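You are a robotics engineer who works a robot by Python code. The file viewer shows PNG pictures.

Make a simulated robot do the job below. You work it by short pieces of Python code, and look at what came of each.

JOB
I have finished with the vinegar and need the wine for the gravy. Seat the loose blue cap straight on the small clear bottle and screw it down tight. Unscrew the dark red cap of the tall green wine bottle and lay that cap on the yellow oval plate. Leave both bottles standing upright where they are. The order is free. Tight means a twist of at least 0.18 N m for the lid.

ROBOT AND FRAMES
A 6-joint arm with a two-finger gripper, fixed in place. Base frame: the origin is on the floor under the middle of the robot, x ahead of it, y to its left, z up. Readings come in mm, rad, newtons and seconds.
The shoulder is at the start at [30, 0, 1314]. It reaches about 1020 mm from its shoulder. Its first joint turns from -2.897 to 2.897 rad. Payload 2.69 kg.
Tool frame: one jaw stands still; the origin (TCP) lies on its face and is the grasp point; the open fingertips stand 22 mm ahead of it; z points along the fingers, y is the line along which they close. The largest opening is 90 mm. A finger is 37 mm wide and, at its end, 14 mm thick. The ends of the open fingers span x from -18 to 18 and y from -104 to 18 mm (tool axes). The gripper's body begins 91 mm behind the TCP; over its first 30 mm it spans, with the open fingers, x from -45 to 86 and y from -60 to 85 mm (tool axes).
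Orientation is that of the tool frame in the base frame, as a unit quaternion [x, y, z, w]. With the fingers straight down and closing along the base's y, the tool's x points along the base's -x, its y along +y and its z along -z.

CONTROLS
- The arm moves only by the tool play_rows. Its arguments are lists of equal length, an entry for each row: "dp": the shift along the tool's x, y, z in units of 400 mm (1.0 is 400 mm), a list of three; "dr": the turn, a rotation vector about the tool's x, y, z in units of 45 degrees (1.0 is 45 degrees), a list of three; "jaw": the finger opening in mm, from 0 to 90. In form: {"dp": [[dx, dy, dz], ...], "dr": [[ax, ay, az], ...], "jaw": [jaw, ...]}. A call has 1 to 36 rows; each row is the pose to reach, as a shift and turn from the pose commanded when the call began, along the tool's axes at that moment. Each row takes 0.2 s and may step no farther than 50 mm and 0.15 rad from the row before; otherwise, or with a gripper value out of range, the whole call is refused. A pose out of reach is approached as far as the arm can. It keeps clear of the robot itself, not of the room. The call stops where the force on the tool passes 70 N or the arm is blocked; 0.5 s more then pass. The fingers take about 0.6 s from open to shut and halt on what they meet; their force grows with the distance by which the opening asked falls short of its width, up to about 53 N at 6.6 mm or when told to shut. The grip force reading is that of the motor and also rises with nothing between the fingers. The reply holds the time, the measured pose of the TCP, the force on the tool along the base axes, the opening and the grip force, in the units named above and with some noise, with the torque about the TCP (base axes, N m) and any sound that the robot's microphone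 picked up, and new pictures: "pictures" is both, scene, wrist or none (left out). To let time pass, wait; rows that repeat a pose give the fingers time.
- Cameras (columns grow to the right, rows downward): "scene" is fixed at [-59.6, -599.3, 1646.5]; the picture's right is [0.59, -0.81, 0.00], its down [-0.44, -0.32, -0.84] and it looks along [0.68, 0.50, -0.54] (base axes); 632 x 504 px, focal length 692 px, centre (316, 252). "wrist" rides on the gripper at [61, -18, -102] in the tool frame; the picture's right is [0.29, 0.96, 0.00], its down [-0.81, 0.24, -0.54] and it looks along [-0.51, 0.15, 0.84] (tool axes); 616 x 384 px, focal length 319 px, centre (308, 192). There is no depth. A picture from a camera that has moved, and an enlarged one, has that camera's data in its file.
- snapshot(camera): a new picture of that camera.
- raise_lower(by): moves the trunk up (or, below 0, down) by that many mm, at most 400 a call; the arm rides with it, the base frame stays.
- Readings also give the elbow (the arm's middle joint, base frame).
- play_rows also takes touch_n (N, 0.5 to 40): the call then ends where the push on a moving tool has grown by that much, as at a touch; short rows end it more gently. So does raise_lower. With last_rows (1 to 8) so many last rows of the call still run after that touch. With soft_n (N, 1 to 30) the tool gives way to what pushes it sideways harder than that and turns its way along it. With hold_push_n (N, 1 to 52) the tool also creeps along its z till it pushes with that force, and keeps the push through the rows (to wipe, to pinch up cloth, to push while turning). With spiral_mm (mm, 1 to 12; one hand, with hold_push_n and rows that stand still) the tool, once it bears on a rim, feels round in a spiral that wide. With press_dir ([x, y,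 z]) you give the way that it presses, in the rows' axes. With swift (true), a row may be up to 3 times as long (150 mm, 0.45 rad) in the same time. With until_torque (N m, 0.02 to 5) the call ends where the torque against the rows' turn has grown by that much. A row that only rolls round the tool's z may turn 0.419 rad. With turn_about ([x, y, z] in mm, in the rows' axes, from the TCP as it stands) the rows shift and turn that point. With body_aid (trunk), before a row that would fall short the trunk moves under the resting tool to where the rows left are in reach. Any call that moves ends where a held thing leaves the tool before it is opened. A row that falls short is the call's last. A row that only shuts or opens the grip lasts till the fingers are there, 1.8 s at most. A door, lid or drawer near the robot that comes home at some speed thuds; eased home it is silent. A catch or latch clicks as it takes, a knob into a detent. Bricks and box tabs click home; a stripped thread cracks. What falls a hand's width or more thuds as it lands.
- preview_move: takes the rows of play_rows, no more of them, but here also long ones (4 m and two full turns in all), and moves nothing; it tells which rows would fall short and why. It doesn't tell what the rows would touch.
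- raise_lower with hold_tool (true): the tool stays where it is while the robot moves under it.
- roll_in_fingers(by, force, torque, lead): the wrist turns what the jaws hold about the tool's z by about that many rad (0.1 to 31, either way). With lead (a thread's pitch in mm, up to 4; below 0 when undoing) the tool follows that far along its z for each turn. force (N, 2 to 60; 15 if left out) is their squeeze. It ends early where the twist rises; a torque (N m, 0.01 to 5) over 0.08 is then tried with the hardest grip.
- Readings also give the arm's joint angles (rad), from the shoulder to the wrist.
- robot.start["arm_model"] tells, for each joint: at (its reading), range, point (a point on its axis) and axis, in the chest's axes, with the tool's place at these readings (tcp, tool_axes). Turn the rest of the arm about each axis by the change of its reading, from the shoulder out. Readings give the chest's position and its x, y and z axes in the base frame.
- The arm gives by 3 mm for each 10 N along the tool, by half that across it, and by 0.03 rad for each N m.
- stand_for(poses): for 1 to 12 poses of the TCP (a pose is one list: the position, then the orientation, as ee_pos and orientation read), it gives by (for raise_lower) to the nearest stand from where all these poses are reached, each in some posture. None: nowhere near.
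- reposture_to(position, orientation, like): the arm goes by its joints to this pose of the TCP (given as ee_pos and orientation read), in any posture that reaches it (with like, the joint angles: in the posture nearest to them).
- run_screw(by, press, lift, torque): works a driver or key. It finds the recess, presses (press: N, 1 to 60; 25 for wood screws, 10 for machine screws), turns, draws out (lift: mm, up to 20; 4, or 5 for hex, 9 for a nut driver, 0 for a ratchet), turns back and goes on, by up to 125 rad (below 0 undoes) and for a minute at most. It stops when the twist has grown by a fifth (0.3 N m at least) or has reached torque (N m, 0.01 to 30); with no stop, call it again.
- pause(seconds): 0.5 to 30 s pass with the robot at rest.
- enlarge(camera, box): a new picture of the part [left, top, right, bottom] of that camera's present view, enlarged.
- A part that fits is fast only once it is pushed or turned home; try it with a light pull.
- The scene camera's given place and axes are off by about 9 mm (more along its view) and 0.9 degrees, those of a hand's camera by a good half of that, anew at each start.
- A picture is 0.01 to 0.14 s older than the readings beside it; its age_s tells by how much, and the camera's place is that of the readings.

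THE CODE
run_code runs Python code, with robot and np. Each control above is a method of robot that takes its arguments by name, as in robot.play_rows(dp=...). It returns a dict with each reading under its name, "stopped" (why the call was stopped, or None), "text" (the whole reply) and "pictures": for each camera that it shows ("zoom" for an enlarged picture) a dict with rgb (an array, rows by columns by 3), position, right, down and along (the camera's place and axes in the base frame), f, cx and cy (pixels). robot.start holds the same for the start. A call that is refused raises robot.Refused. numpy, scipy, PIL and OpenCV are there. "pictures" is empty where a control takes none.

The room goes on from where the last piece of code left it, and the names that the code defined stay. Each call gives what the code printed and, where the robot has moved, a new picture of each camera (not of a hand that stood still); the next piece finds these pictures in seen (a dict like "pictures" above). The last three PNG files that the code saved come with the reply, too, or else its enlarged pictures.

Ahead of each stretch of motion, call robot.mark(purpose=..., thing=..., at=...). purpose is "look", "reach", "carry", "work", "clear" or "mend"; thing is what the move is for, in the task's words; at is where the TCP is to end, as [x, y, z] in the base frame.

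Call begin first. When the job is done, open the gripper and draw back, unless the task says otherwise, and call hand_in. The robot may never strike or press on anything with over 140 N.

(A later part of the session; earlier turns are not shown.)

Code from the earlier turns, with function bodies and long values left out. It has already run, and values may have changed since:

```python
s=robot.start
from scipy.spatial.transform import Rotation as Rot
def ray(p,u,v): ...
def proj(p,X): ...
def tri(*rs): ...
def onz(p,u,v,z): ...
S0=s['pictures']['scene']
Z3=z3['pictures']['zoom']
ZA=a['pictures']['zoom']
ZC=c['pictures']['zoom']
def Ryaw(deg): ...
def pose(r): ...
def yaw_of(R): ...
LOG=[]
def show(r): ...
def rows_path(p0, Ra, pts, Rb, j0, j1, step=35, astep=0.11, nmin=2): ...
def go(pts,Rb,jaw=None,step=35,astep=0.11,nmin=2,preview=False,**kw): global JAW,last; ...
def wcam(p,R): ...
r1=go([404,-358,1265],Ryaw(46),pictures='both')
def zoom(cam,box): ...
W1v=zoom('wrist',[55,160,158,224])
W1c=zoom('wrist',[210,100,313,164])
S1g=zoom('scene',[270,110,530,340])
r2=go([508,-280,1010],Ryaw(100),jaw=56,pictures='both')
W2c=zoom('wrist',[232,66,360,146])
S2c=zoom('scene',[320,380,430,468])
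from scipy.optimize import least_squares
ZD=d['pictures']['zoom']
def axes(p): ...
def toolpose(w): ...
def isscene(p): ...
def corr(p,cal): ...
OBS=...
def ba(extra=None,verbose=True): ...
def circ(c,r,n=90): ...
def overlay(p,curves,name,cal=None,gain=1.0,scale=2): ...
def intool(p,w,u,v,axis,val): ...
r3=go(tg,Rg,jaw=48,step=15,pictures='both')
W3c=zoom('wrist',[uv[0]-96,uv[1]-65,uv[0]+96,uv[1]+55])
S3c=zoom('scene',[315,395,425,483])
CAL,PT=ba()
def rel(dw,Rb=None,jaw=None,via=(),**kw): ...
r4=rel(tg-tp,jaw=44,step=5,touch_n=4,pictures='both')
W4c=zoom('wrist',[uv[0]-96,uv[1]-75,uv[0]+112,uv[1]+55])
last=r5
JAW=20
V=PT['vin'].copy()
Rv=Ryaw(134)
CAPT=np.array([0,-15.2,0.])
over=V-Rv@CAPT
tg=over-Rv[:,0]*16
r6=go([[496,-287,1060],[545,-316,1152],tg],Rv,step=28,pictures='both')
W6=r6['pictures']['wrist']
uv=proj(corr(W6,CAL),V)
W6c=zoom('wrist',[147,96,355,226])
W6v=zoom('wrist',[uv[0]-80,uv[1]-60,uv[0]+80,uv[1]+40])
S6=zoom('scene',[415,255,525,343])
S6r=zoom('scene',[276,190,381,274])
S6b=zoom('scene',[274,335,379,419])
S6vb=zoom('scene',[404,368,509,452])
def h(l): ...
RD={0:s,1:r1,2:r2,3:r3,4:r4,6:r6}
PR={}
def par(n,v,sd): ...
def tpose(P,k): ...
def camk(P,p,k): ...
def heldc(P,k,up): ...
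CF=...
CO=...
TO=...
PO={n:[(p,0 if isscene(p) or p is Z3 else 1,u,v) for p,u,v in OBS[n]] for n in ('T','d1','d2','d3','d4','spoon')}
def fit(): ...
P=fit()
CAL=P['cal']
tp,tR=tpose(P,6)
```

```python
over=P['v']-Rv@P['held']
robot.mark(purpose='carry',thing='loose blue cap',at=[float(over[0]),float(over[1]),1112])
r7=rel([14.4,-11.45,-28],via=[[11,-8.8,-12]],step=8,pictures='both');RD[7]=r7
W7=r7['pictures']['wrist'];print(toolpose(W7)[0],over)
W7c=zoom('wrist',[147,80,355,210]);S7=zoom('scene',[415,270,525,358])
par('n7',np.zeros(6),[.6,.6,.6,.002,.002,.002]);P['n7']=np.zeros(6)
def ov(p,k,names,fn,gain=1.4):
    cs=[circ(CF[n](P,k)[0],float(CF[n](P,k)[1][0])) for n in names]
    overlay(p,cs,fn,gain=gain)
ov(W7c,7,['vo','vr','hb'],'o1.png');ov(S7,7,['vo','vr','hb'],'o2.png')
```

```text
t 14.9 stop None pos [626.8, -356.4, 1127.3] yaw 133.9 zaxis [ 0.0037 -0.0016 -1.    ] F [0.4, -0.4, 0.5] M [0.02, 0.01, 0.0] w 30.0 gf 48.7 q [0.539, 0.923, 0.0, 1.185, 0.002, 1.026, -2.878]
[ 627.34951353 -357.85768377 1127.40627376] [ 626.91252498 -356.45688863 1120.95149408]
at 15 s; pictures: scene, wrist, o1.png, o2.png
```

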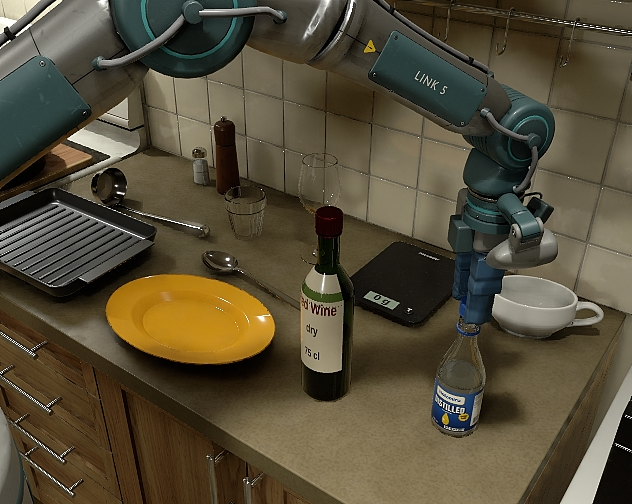

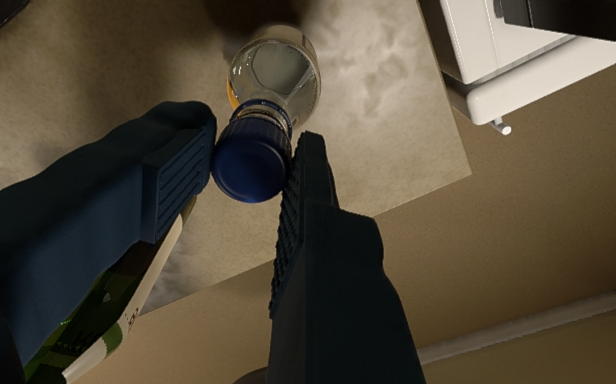

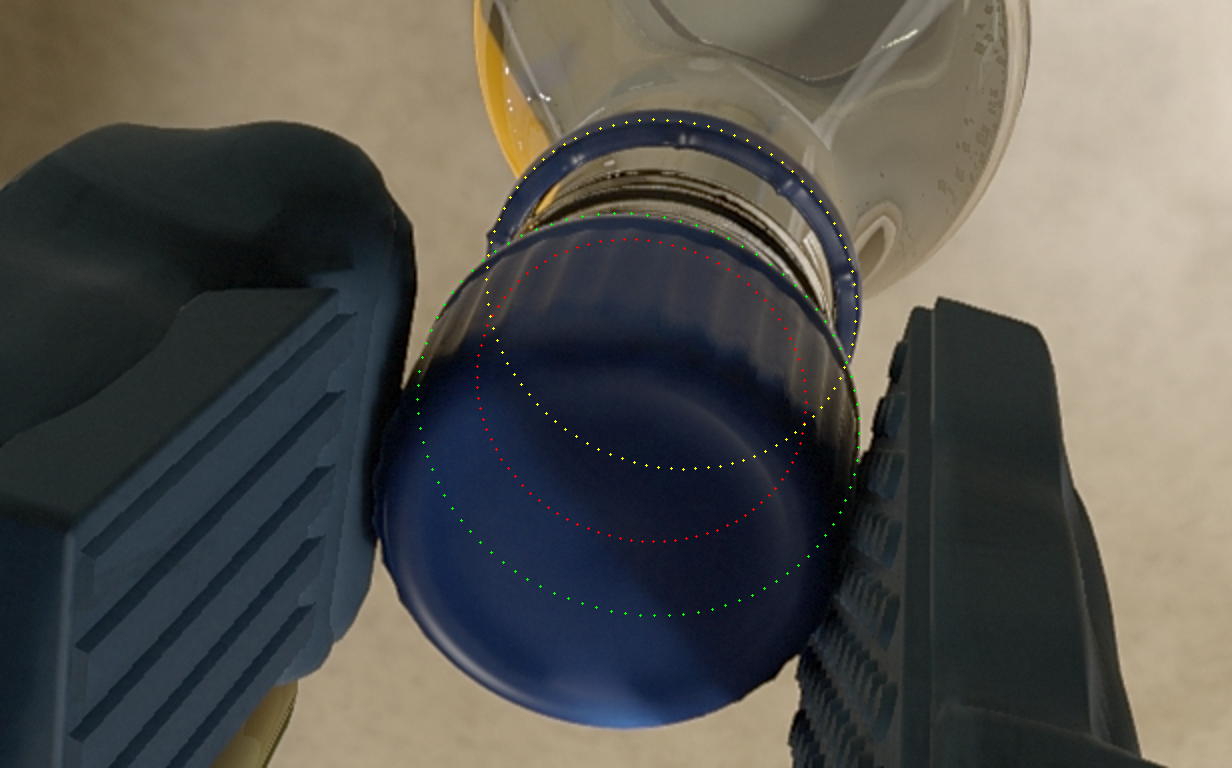

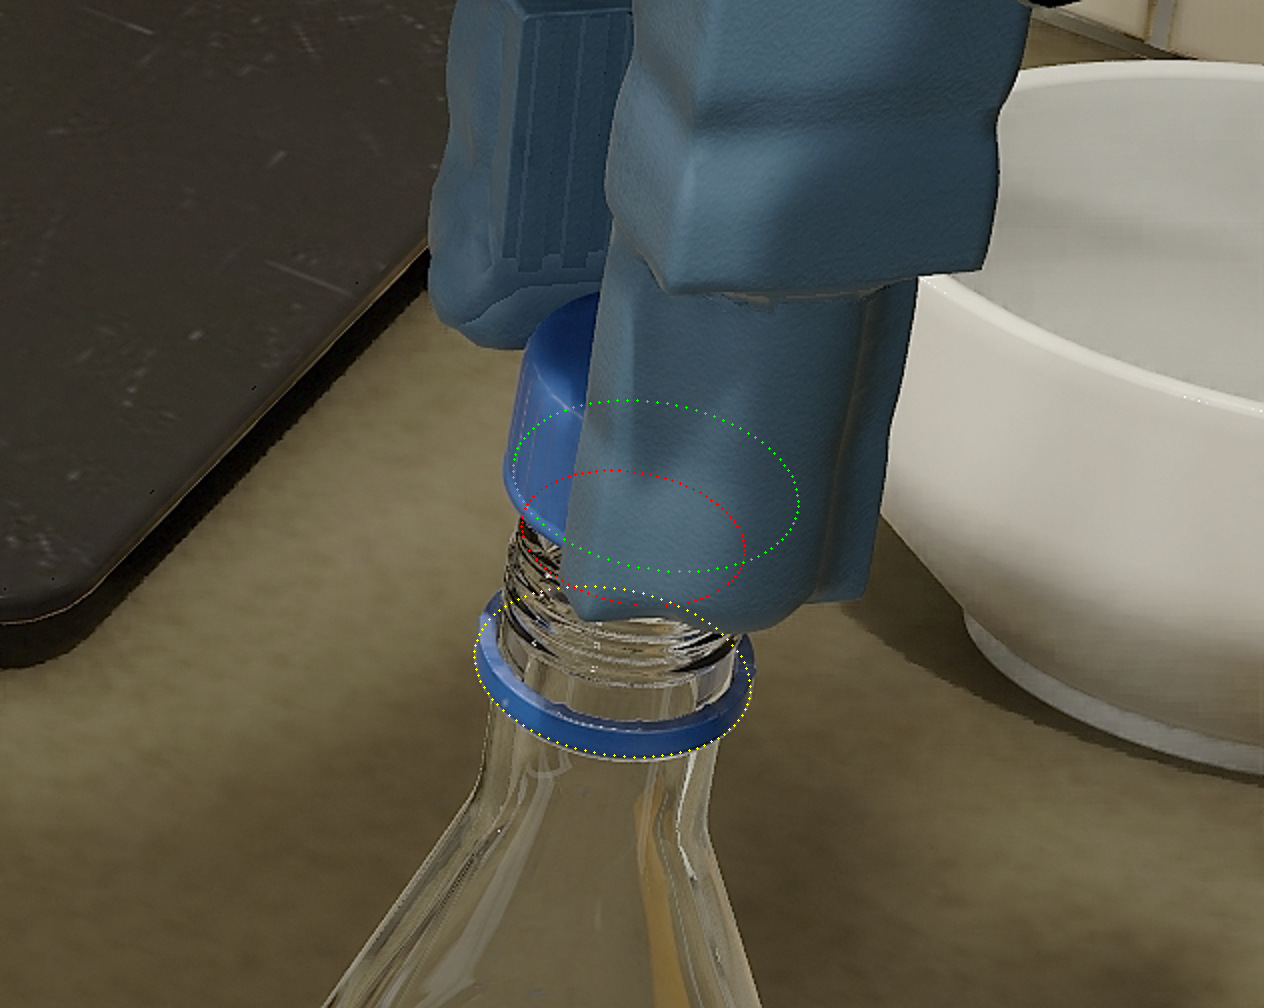

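```python
CO+=[('vr',W7c,7,h([(500,205),(540,155),(600,119),(660,109),(730,120),(790,156),(835,210),(860,290),(855,345)])),
('hb',S7,7,h([(504,470),(513,503),(540,530),(565,544)])),('ht',S7,7,h([(527,345),(548,313),(573,299),(596,292)]))]
import io,contextlib
with contextlib.redirect_stdout(io.StringIO()): P=fit()
CAL=P['cal']
dv=P['v']-heldc(P,7,0);print(P['v'],P['held'],dv,P['n7'])
if np.hypot(*dv[:2])<1.5:
    p0,Ra=pose(last)
    zs=np.arange(2,21,2.)
    dp=[(Ra.T@np.array([dv[0]*min(1,z/4),dv[1]*min(1,z/4),-z])/400).tolist() for z in zs]
    r8=robot.play_rows(dp=dp,dr=[[0,0,0]]*len(zs),jaw=[20]*len(zs),touch_n=4,pictures='both');last=r8;show(r8);print(r8['text'])
    RD[8]=r8;par('n8',np.zeros(6),[.6,.6,.6,.002,.002,.002]);P['n8']=np.zeros(6)
    W8c=zoom('wrist',[147,80,355,210]);S8=zoom('scene',[415,270,525,358])
    ov(W8c,8,['vo','vr','hb'],'o1.png');ov(S8,8,['vo','vr','hb'],'o2.png')
```

```text
[ 637.97086105 -346.05996055 1096.98012658] [ -0.2098537  -15.20386374  23.91432313] [ 0.0477191   0.6537081  -6.55536656] [-0.33178323  0.43031486 -0.0089914  -0.00006346  0.0001186   0.00008738]
t 17.8 stop stopped in row 10: the force on the tool changed by as much as was asked; the commanded pose now lies on the row's line, as far along as the tool got pos [626.8, -355.0, 1109.6] yaw 134.2 zaxis [-0.0031 -0.0074 -1.    ] F [-0.3, -0.7, 1.8] M [-0.12, 0.08, 0.01] w 30.0 gf 48.6 q [0.534, 0.946, 0.0, 1.194, -0.009, 0.997, -2.869]
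t: 17.8
ee_pos: [626.8, -355.0, 1109.6]
orientation: [0.921, -0.389, 0.0, 0.004]
contact_force: [-0.3, -0.7, 1.8]
moment: [-0.12, 0.08, 0.01]
width: 30.0
gripper_force: 48.6
joint angles: [0.534, 0.946, 0.0, 1.194, -0.009, 0.997, -2.869]
elbow: [333.5, -180.2, 1522.4]
joints allow a turn about the tool's z of: [5.76, 0.0]
trunk travel left (down, up): [-383.0, 157.0]
chest position: [4.2, -2.6, 1315.0]
chest axes: [[1.0, 0.0, -0.0035], [0.0, 1.0, 0.0018], [0.0035, -0.0018, 1.0]]
stopped in row 10: the force on the tool changed by as much as was asked; the commanded pose now lies on the row's line, as far along as the tool got
at 18 s; pictures: scene, wrist, o1.png, o2.png
```

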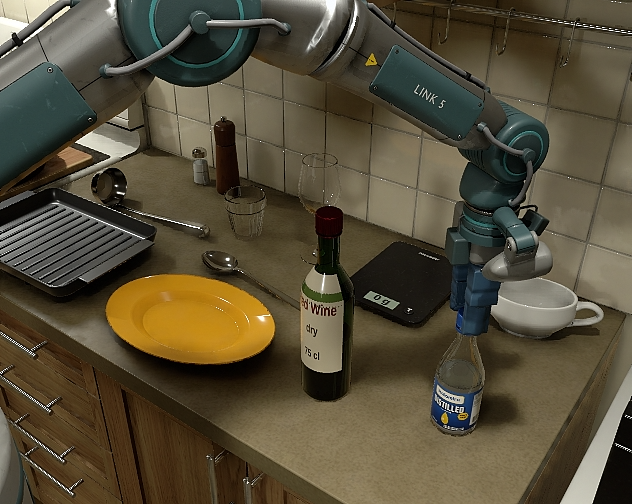

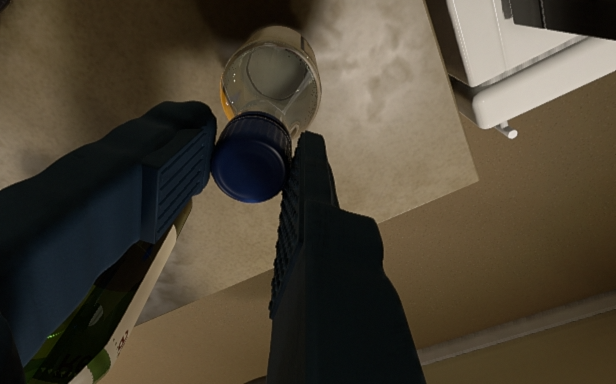

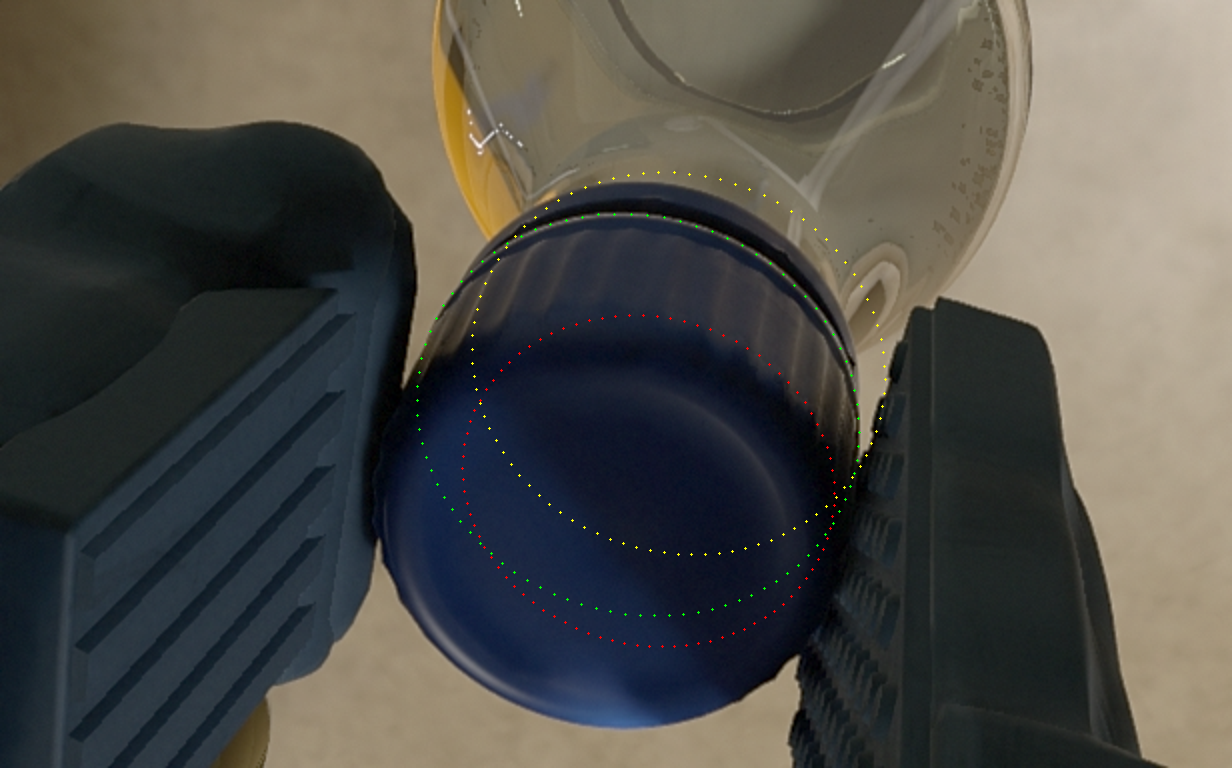

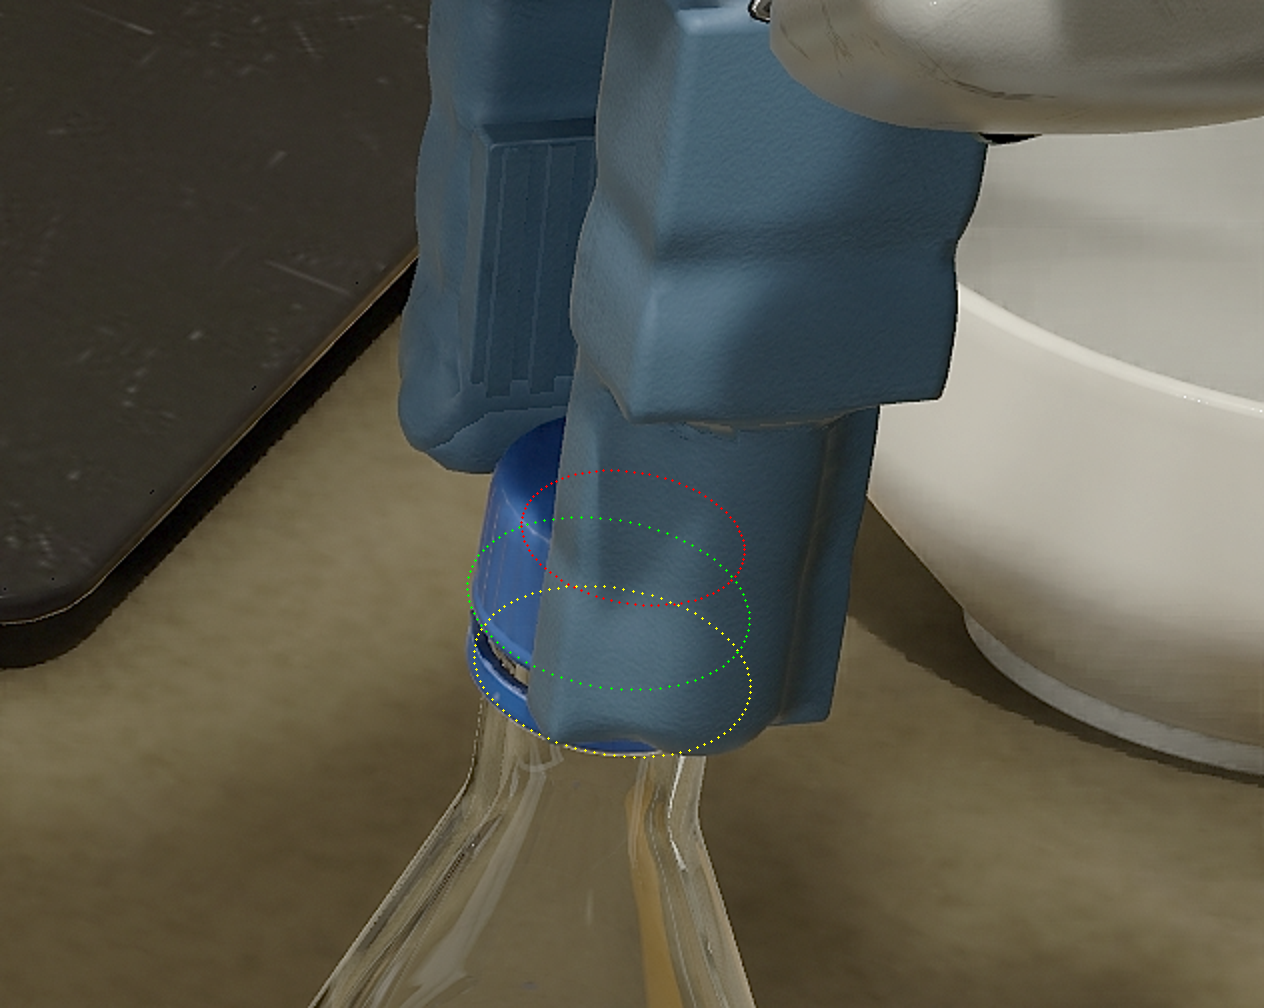

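```python
import cv2
print(toolpose(W8c)[0],toolpose(W8c)[1][:,2],heldc(P,8,0))
S8vb=zoom('scene',[404,368,509,452])
def shift(A,Bm,box,m=40):
    g=lambda p:cv2.cvtColor(p['rgb'],cv2.COLOR_RGB2GRAY).astype('float32')
    x0,y0,x1,y1=box;T=g(A)[y0:y1,x0:x1];I=g(Bm)
    X0,Y0=max(0,x0-m),max(0,y0-m)
    Rm=cv2.matchTemplate(I[Y0:y1+m,X0:x1+m],T,cv2.TM_CCOEFF_NORMED)
    j,i=np.unravel_index(Rm.argmax(),Rm.shape)
    def sub(a,b,c): return (a-c)/(2*(a-2*b+c))
    try: di,dj=sub(*Rm[j,i-1:i+2]),sub(*Rm[j-1:j+2,i])
    except Exception: di=dj=0
    return round(float(X0+i+di-x0),2),round(float(Y0+j+dj-y0),2),round(float(Rm.max()),3)
print('exp',shift(S6vb,S8vb,(240,340,365,385)),'logo',shift(S6vb,S8vb,(200,110,370,225)),'px/mm',S6vb['f']/1000)
print('ring',shift(S7,S8,(236,335,256,400)))
overlay(S8vb,[],'o1.png',gain=1.3)
```

```text
[ 627.85280561 -354.67198754 1109.20234599] [ 0.00034082 -0.00825474 -0.99996587] [ 638.6436974  -344.14900205 1085.20401704]
exp (-3.75, -4.99, 0.975) logo (-3.82, -4.19, 0.986) px/mm 4.1541999999999994
ring (-4.99, -1.18, 0.563)
at 18 s; pictures: o1.png
```

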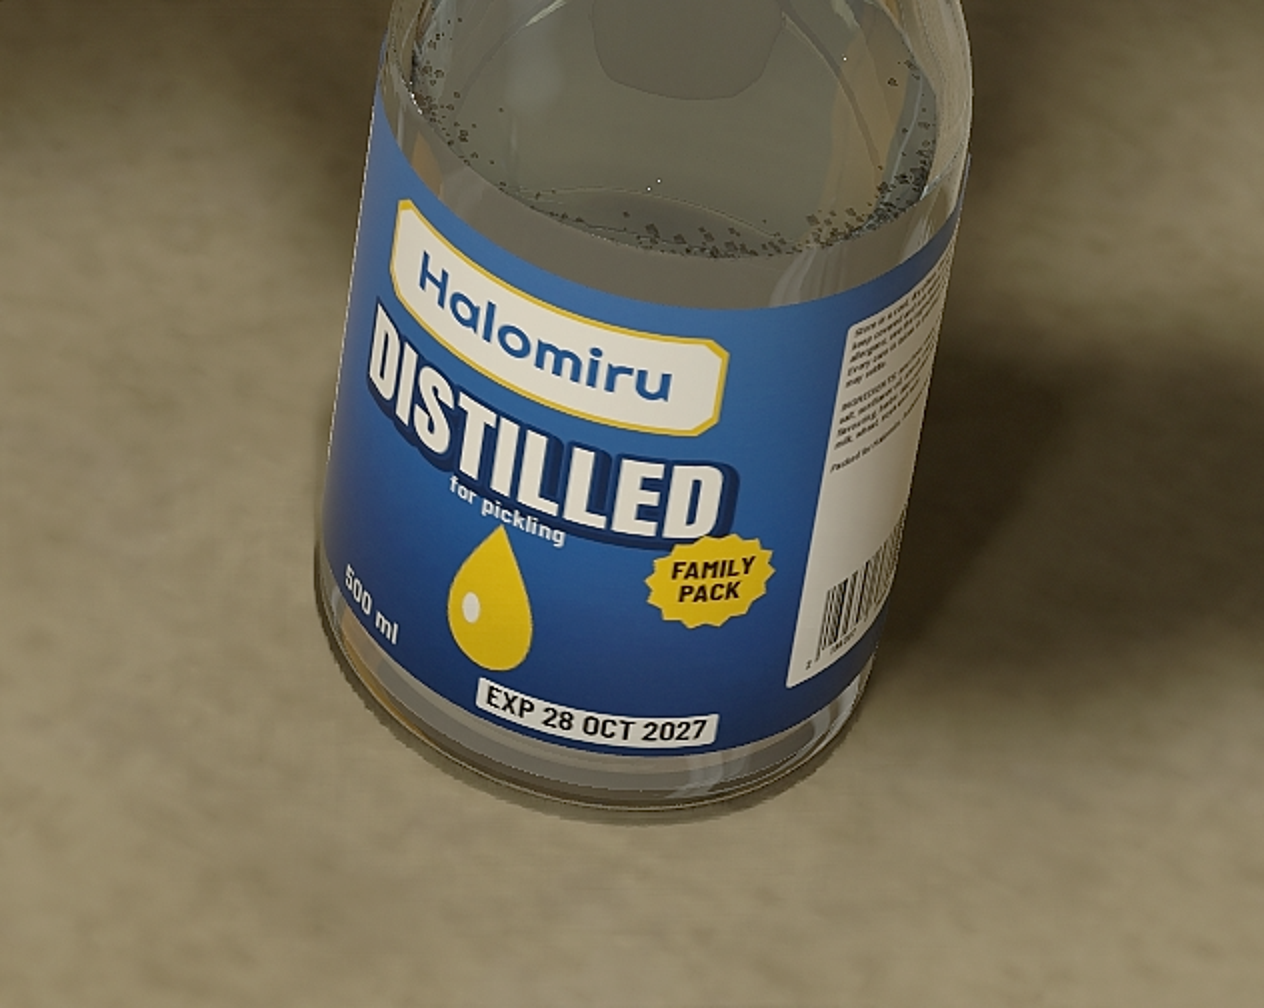

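```python
def turn(total,step,push,tq,about,lead_rows=2,**kw):
    global last
    n=int(np.ceil(abs(total)/step))
    an=[0.]*lead_rows+list(np.linspace(0,total,n+1)[1:])
    kw2=dict(kw)
    if push: kw2['hold_push_n']=push
    if tq: kw2['until_torque']=tq
    r=robot.play_rows(dp=[[0,0,0]]*len(an),dr=[[0,0,float(a_/(np.pi/4))] for a_ in an],jaw=[JAW]*len(an),turn_about=[float(x) for x in about],pictures='both',**kw2)
    last=r;LOG.append(r);show(r);print([l for l in r['text'].split('\n')[8:] if not l.startswith(('chest','trunk'))])
    p,R=pose(r);print('axis at',(p+R@np.array(about)).round(1))
    return r
def endpos(total,about):
    p,R=pose(last);about=np.array(about)
    return [float(x) for x in p+R@about-R@Rot.from_rotvec([0,0,total]).as_matrix()@about]
AB=[-0.2,-15.2,14]
robot.mark(purpose='work',thing='blue cap on the small clear bottle',at=endpos(3.0,AB))
r9=turn(3.0,0.2,22,0.15,AB)
S9vb=zoom('scene',[404,368,509,452]);W9c=zoom('wrist',[147,80,355,210]);S9=zoom('scene',[415,270,525,358])
print('exp',shift(S6vb,S9vb,(240,340,365,385)),'logo',shift(S6vb,S9vb,(200,110,370,225)))
```

```text
Traceback (most recent call last):
  File "code22", line 18, in <module>
    r9=turn(3.0,0.2,22,0.15,AB)
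  File "code22", line 9, in turn
    r=robot.play_rows(dp=[[0,0,0]]*len(an),dr=[[0,0,float(a_/(np.pi/4))] for a_ in an],jaw=[JAW]*len(an),turn_about=[float(x) for x in about],pictures='both',**kw2)
Refused: row 3 steps farther than a row can; nothing moved
at 18 s; pictures: scene, wrist
```

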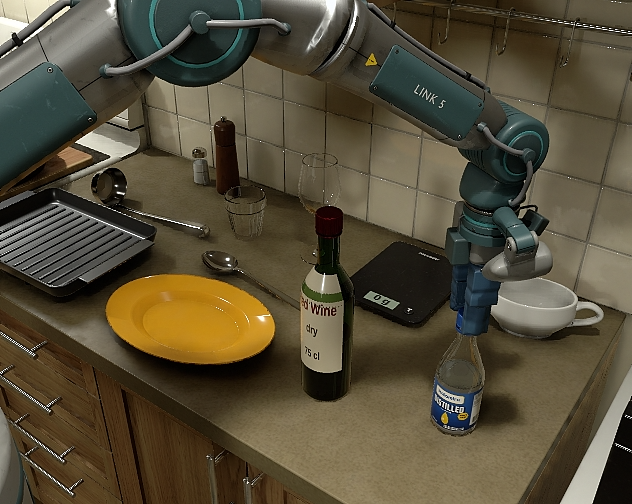

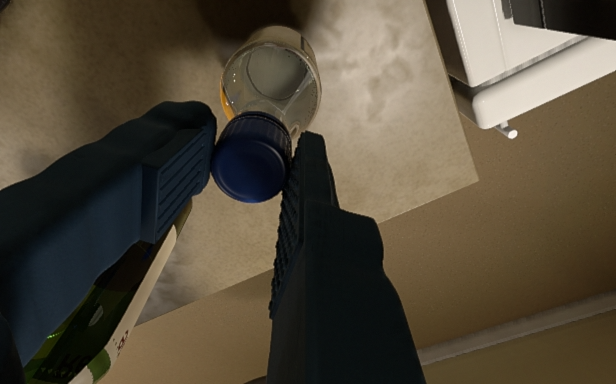

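```python
robot.mark(purpose='work',thing='blue cap on the small clear bottle',at=endpos(2.9,AB))
r9=turn(2.9,0.146,22,0.15,AB)
S9vb=zoom('scene',[404,368,509,452]);W9c=zoom('wrist',[147,80,355,210]);S9=zoom('scene',[415,270,525,358])
print('exp',shift(S6vb,S9vb,(240,340,365,385)),'logo',shift(S6vb,S9vb,(200,110,370,225)))
```

```text
t 24.2 stop None pos [646.8, -330.0, 1108.6] yaw -31.8 zaxis [ 0.008  0.006 -1.   ] F [-0.2, 3.9, 22.6] M [0.09, 0.05, 0.0] w 30.0 gf 48.4 q [0.496, 0.972, 0.0, 1.152, 0.01, 1.014, 0.052]
['elbow: [340.0, -171.6, 1510.1]', "joints allow a turn about the tool's z of: [2.793, -2.967]"]
axis at [ 639.1 -342.9 1094.5]
exp (-3.73, -5.35, 0.886) logo (-3.21, -5.31, 0.952)
at 24 s; pictures: scene, wrist, 067_zoom.png, 068_zoom.png, 069_zoom.png
```

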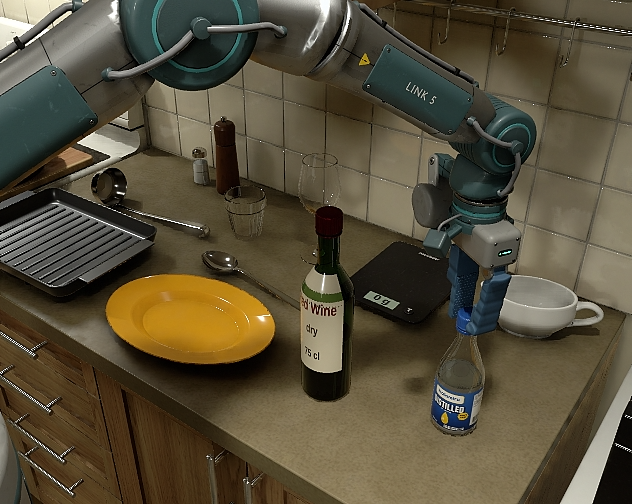

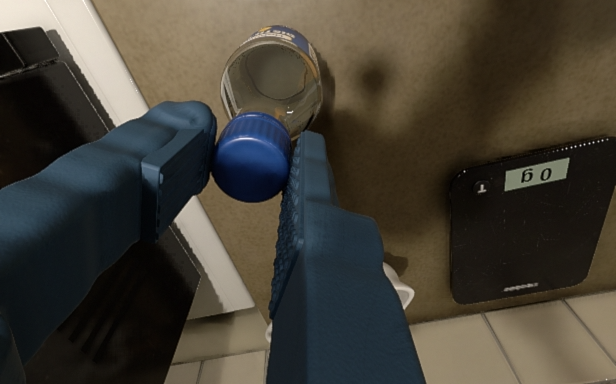

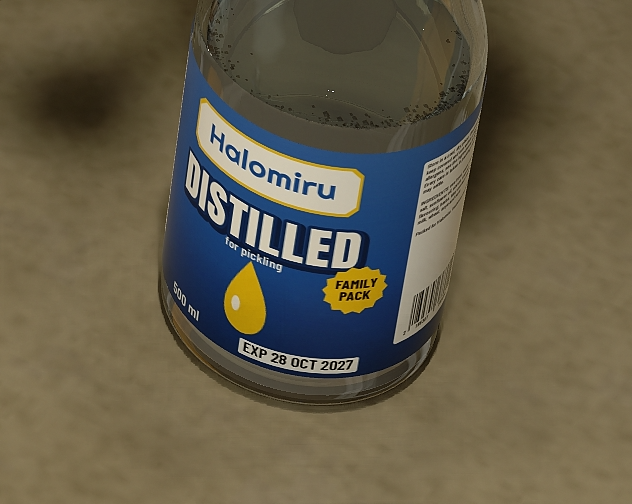

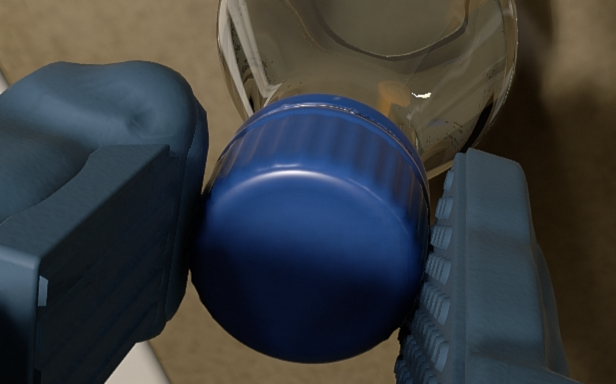

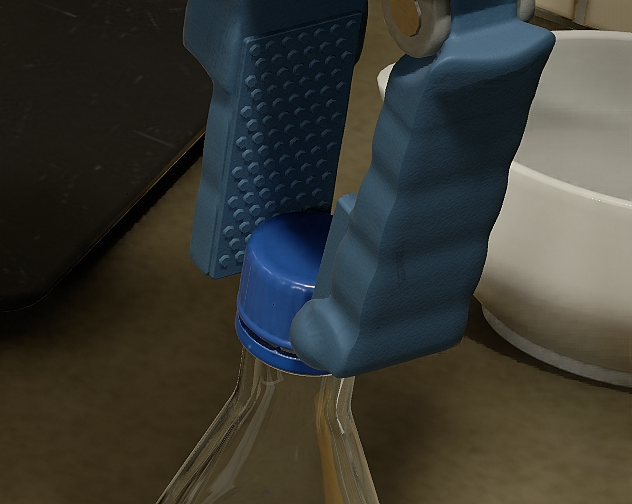

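```python
def turn(total,step,push,tq,about,lead_rows=0,dw=(0,0,0),**kw):
    global last
    n=int(np.ceil(abs(total)/step))
    an=[0.]*lead_rows+list(np.linspace(0,total,n+1)[1:])
    kw2=dict(kw)
    if push: kw2['hold_push_n']=push
    if tq: kw2['until_torque']=tq
    dt=pose(last)[1].T@np.array(dw,float)/400
    r=robot.play_rows(dp=[(dt*min(1,(i+1)/3)).tolist() for i in range(len(an))],dr=[[0,0,float(a_/(np.pi/4))] for a_ in an],jaw=[JAW]*len(an),turn_about=[float(x) for x in about],pictures='both',**kw2)
    last=r;LOG.append(r);show(r);print([l for l in r['text'].split('\n')[8:] if not l.startswith(('chest','trunk'))])
    p,R=pose(r);rr=R@np.array(about);print('axis at',(p+rr).round(1),'M at cap',(np.array(r['moment'])-np.cross(rr/1000,r['contact_force'])).round(3))
    return r
robot.mark(purpose='work',thing='blue cap on the small clear bottle',at=endpos(2.75,AB))
r10=turn(2.75,0.12,26,0.2,AB,dw=(0,0.6,0))
S10vb=zoom('scene',[404,368,509,452]);W10c=zoom('wrist',[147,80,355,210]);S10=zoom('scene',[415,270,525,358])
print('exp',shift(S6vb,S10vb,(240,340,365,385)),'logo',shift(S6vb,S10vb,(200,110,370,225)))
```

```text
t 27.9 stop stopped in row 15: the torque grew by the amount asked; the commanded pose is now the measured one pos [652.5, -355.2, 1106.8] yaw -128.8 zaxis [ 0.0062 -0.0037 -1.    ] F [0.2, 0.6, 2.5] M [0.0, -0.08, -0.04] w 30.0 gf 47.7 q [0.518, 1.007, 0.0, 1.077, 0.0, 1.047, 1.731]
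['elbow: [344.8, -181.8, 1499.8]', "joints allow a turn about the tool's z of: [1.222, -4.712]", 'stopped in row 15: the torque grew by the amount asked; the commanded pose is now the measured one']
axis at [ 640.6 -345.9 1092.7] M at cap [-0.032 -0.107 -0.031]
exp (2.98, -7.02, 0.695) logo (-1.47, -10.59, 0.82)
at 28 s; pictures: scene, wrist, 072_zoom.png, 073_zoom.png, 074_zoom.png
```

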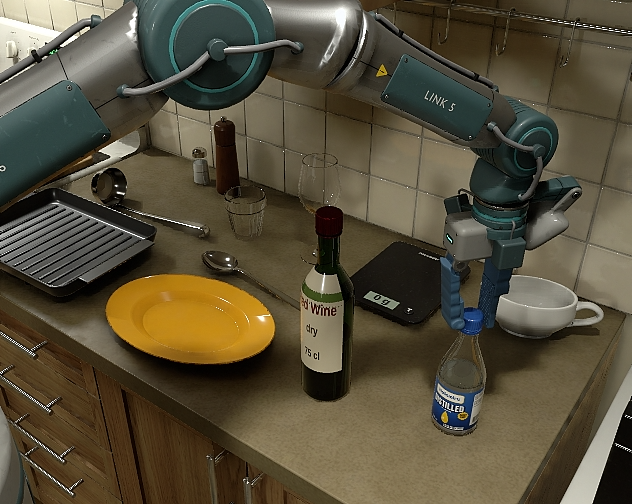

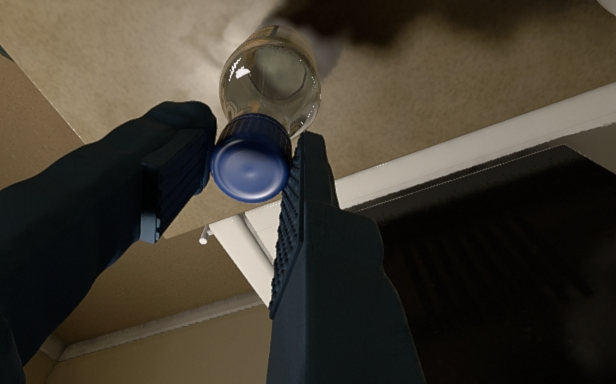

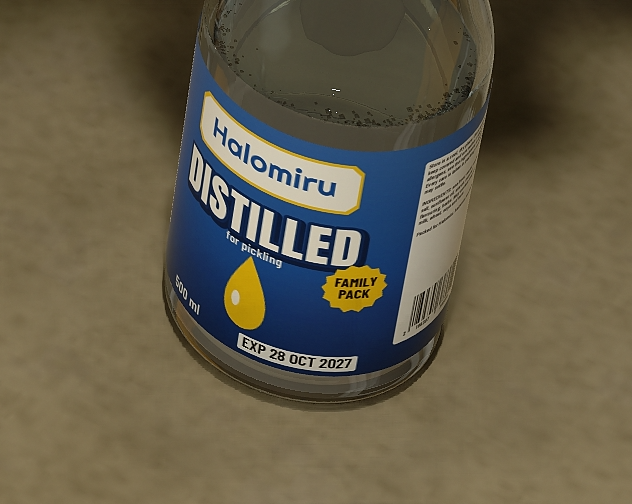

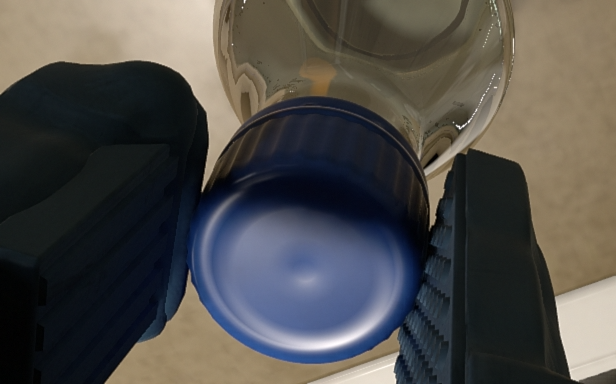

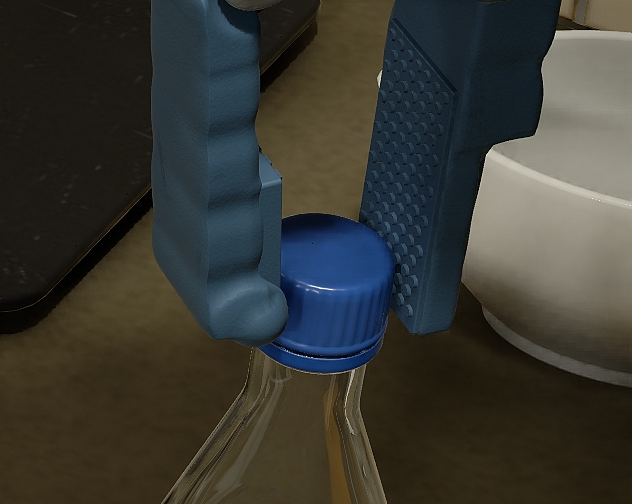

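```python
robot.mark(purpose='work',thing='blue cap on the small clear bottle',at=endpos(0.2,AB))
r11=turn(0.2,0.025,34,0.3,AB,lead_rows=4,dw=(-0.5,0.5,0))
S11vb=zoom('scene',[404,368,509,452]);W11c=zoom('wrist',[147,80,355,210]);S11=zoom('scene',[415,270,525,358])
print('exp',shift(S10vb,S11vb,(240,335,360,375)),'logo',shift(S10vb,S11vb,(200,110,370,225)))
```

```text
t 32.0 stop None pos [652.7, -355.1, 1106.6] yaw -139.8 zaxis [ 0.0147 -0.0053 -0.9999] F [1.1, 1.8, 32.5] M [0.17, 0.2, 0.22] w 30.0 gf 48.4 q [0.52, 1.018, 0.0, 1.063, 0.002, 1.045, 1.918]
['elbow: [346.8, -181.6, 1493.6]', "joints allow a turn about the tool's z of: [1.047, -4.887]"]
axis at [ 642.9 -343.7 1092.4] M at cap [-0.226 -0.102  0.25 ]
exp (-1.36, -9.02, 0.636) logo (-4.95, -9.99, 0.608)
at 32 s; pictures: scene, wrist, 077_zoom.png, 078_zoom.png, 079_zoom.png
```

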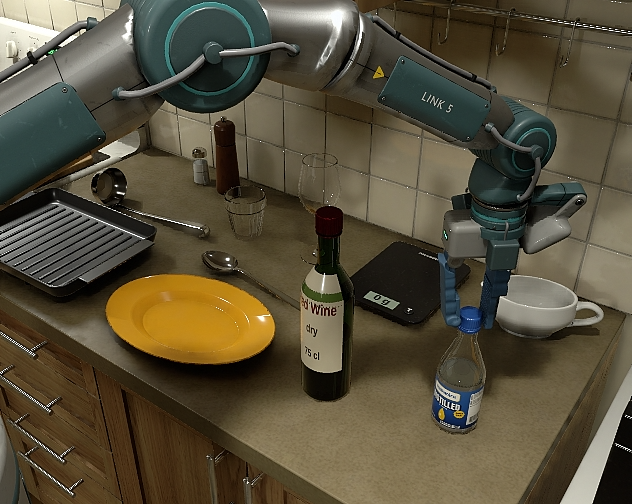

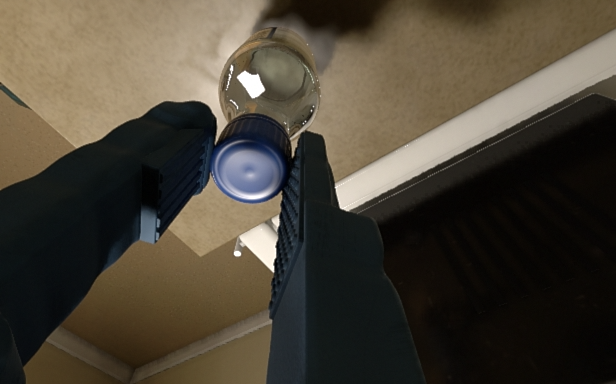

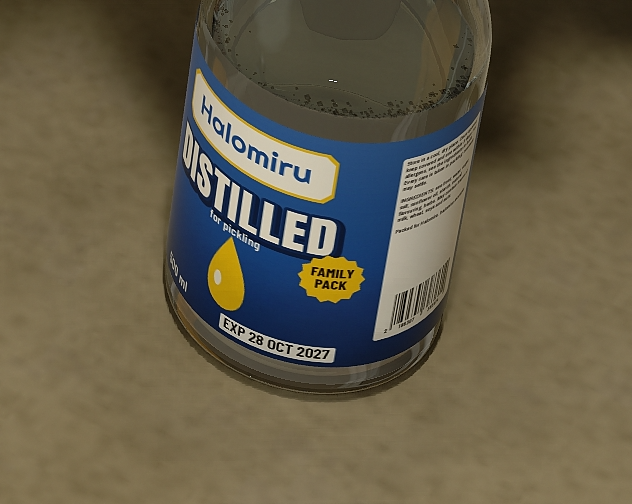

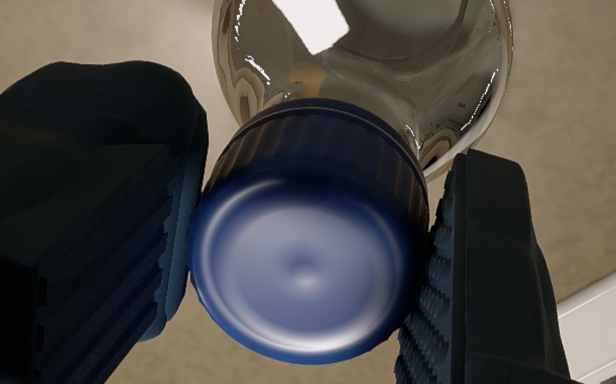

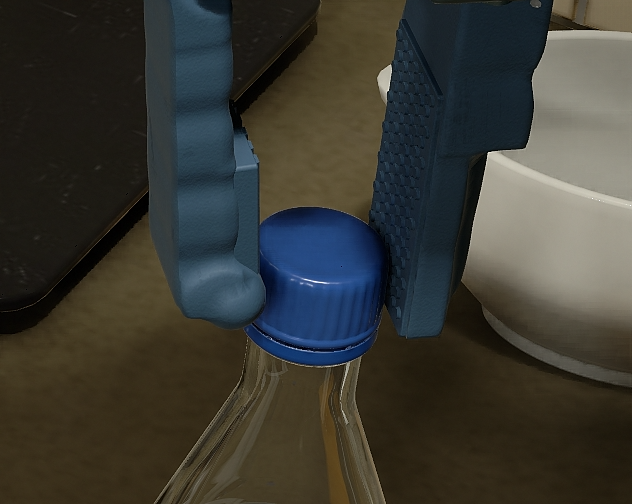

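```python
robot.mark(purpose='clear',thing='blue cap on the small clear bottle',at=last['ee_pos'])
r12=robot.play_rows(dp=[[0,0,0]]*3,dr=[[0,0,0]]*3,jaw=[20]*3,hold_push_n=1.5);last=r12;show(r12)
Sc=zoom('scene',[240,0,450,100])
overlay(Sc,[],'o1.png',gain=1.4)
Sq=corr(S0,CAL)
print('wall',onz(Sq,150,149,910),onz(Sq,626,314,910),onz(Sq,500,269,910))
o,dd=ray(Sq,345,15)
for x in (650,700,750,800): print((o+dd*(x-o[0])/dd[0]).round())
```

```text
t 32.9 stop None pos [651.0, -356.5, 1106.4] yaw -140.2 zaxis [ 0.0185 -0.004  -0.9998] F [1.8, 0.1, 2.7] M [0.03, -0.34, 0.01] w 30.0 gf 48.0 q [0.524, 0.997, 0.0, 1.098, 0.007, 1.026, 1.918]
wall [1036.24760278  710.97223897  910.        ] [1041.93171332 -477.19031905  910.        ] [1045.10316481 -242.91237301  910.        ]
[ 650. -133. 1442.]
[ 700. -100. 1428.]
[ 750.  -67. 1413.]
[ 800.  -34. 1399.]
at 33 s; pictures: scene, wrist, o1.png
```

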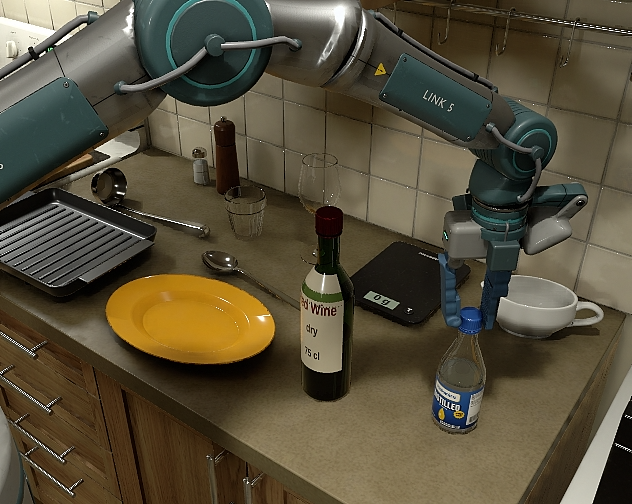

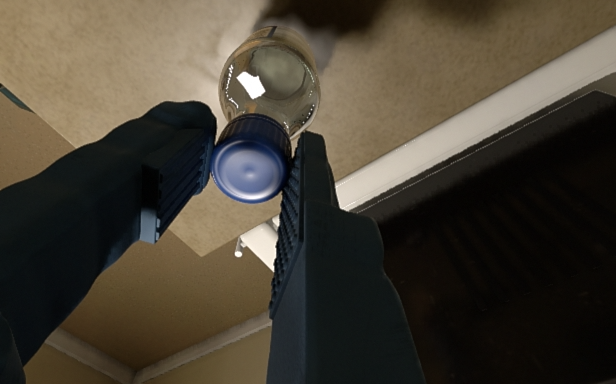

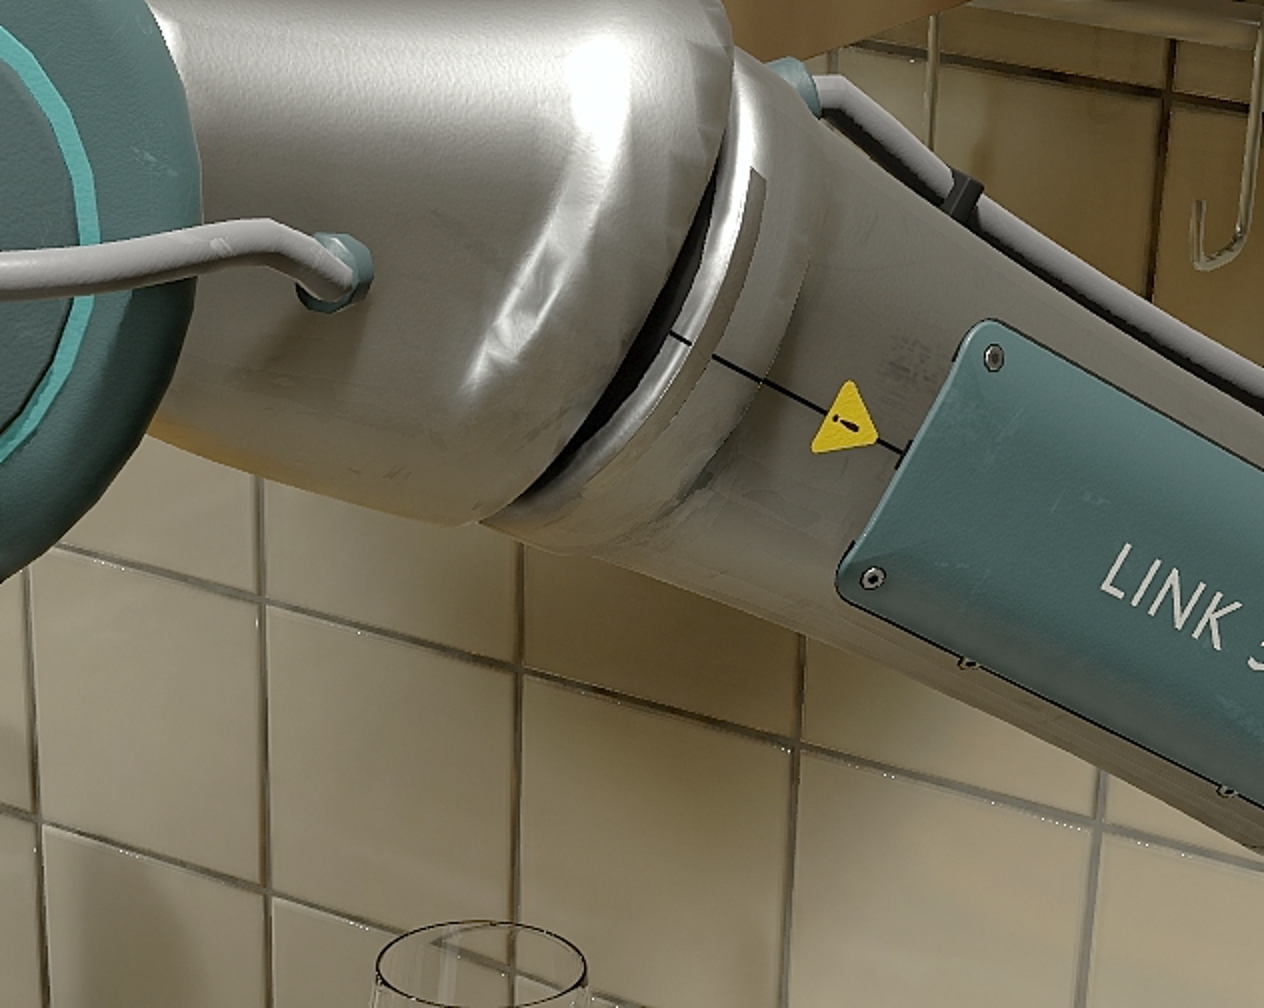

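```python
Wc=P['w'];print(Wc,P['wr'],P['wh'])
Rw=Ryaw(-178)
p0,Ra=pose(last)
Ra=Rot.from_rotvec([0,0.008,0]).as_matrix()@Ra  # less the give under the present moment
print(Ra[:,2])
robot.mark(purpose='clear',thing='blue cap on the small clear bottle',at=[float(x) for x in p0+Ra[:,1]*3+[0,0,34]])
r=robot.play_rows(dp=[[0,0,0]],dr=[[0,0,0]],jaw=[52]);last=r;JAW=52;show(r)
p0,Ra=pose(last)
tg=Wc+Rw[:,1]*21;tg[2]=1249
robot.mark(purpose='reach',thing='dark red cap of the wine bottle',at=[float(tg[0]),float(tg[1]),1209])
r13=go([p0+Ra[:,1]*2.5+[0,0,4],p0+Ra[:,1]*4+[0,0,36],[645,-335,1220],[620,-270,1254],tg],Rw,step=22,pictures='both')
RD[13]=r13;par('n13',np.zeros(6),[.6,.6,.6,.002,.002,.002]);P['n13']=np.zeros(6)
W13c=zoom('wrist',[140,60,348,190]);S13=zoom('scene',[276,160,401,260]);S13v=zoom('scene',[380,290,560,440])
ov(W13c,13,['wt','wl'],'o1.png',1.7);ov(S13,13,['wt','wl'],'o2.png');overlay(S13v,[],'o3.png',gain=1.2)
```

```text
[ 590.09321087 -156.0418584  1209.75931073] [17.62515836] [24.13263637]
[ 0.01045404 -0.00396282 -0.9999375 ]
t 33.5 stop None pos [649.7, -356.9, 1107.3] yaw -140.1 zaxis [ 0.0116 -0.0086 -0.9999] F [1.1, -0.6, 1.5] M [0.03, 0.0, 0.0] w 52.0 gf 0.0 q [0.522, 0.997, 0.0, 1.098, 0.0, 1.028, 1.923]
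t 36.8 stop None pos [591.6, -176.6, 1247.7] yaw -178.3 zaxis [-0.0101  0.0058 -0.9999] F [-0.2, -0.1, -0.7] M [-0.01, 0.03, -0.04] w 52.0 gf 0.1 q [0.305, 0.539, 0.0, 1.555, 0.002, 1.052, 2.805]
at 37 s; pictures: scene, wrist, o1.png, o2.png, o3.png
```

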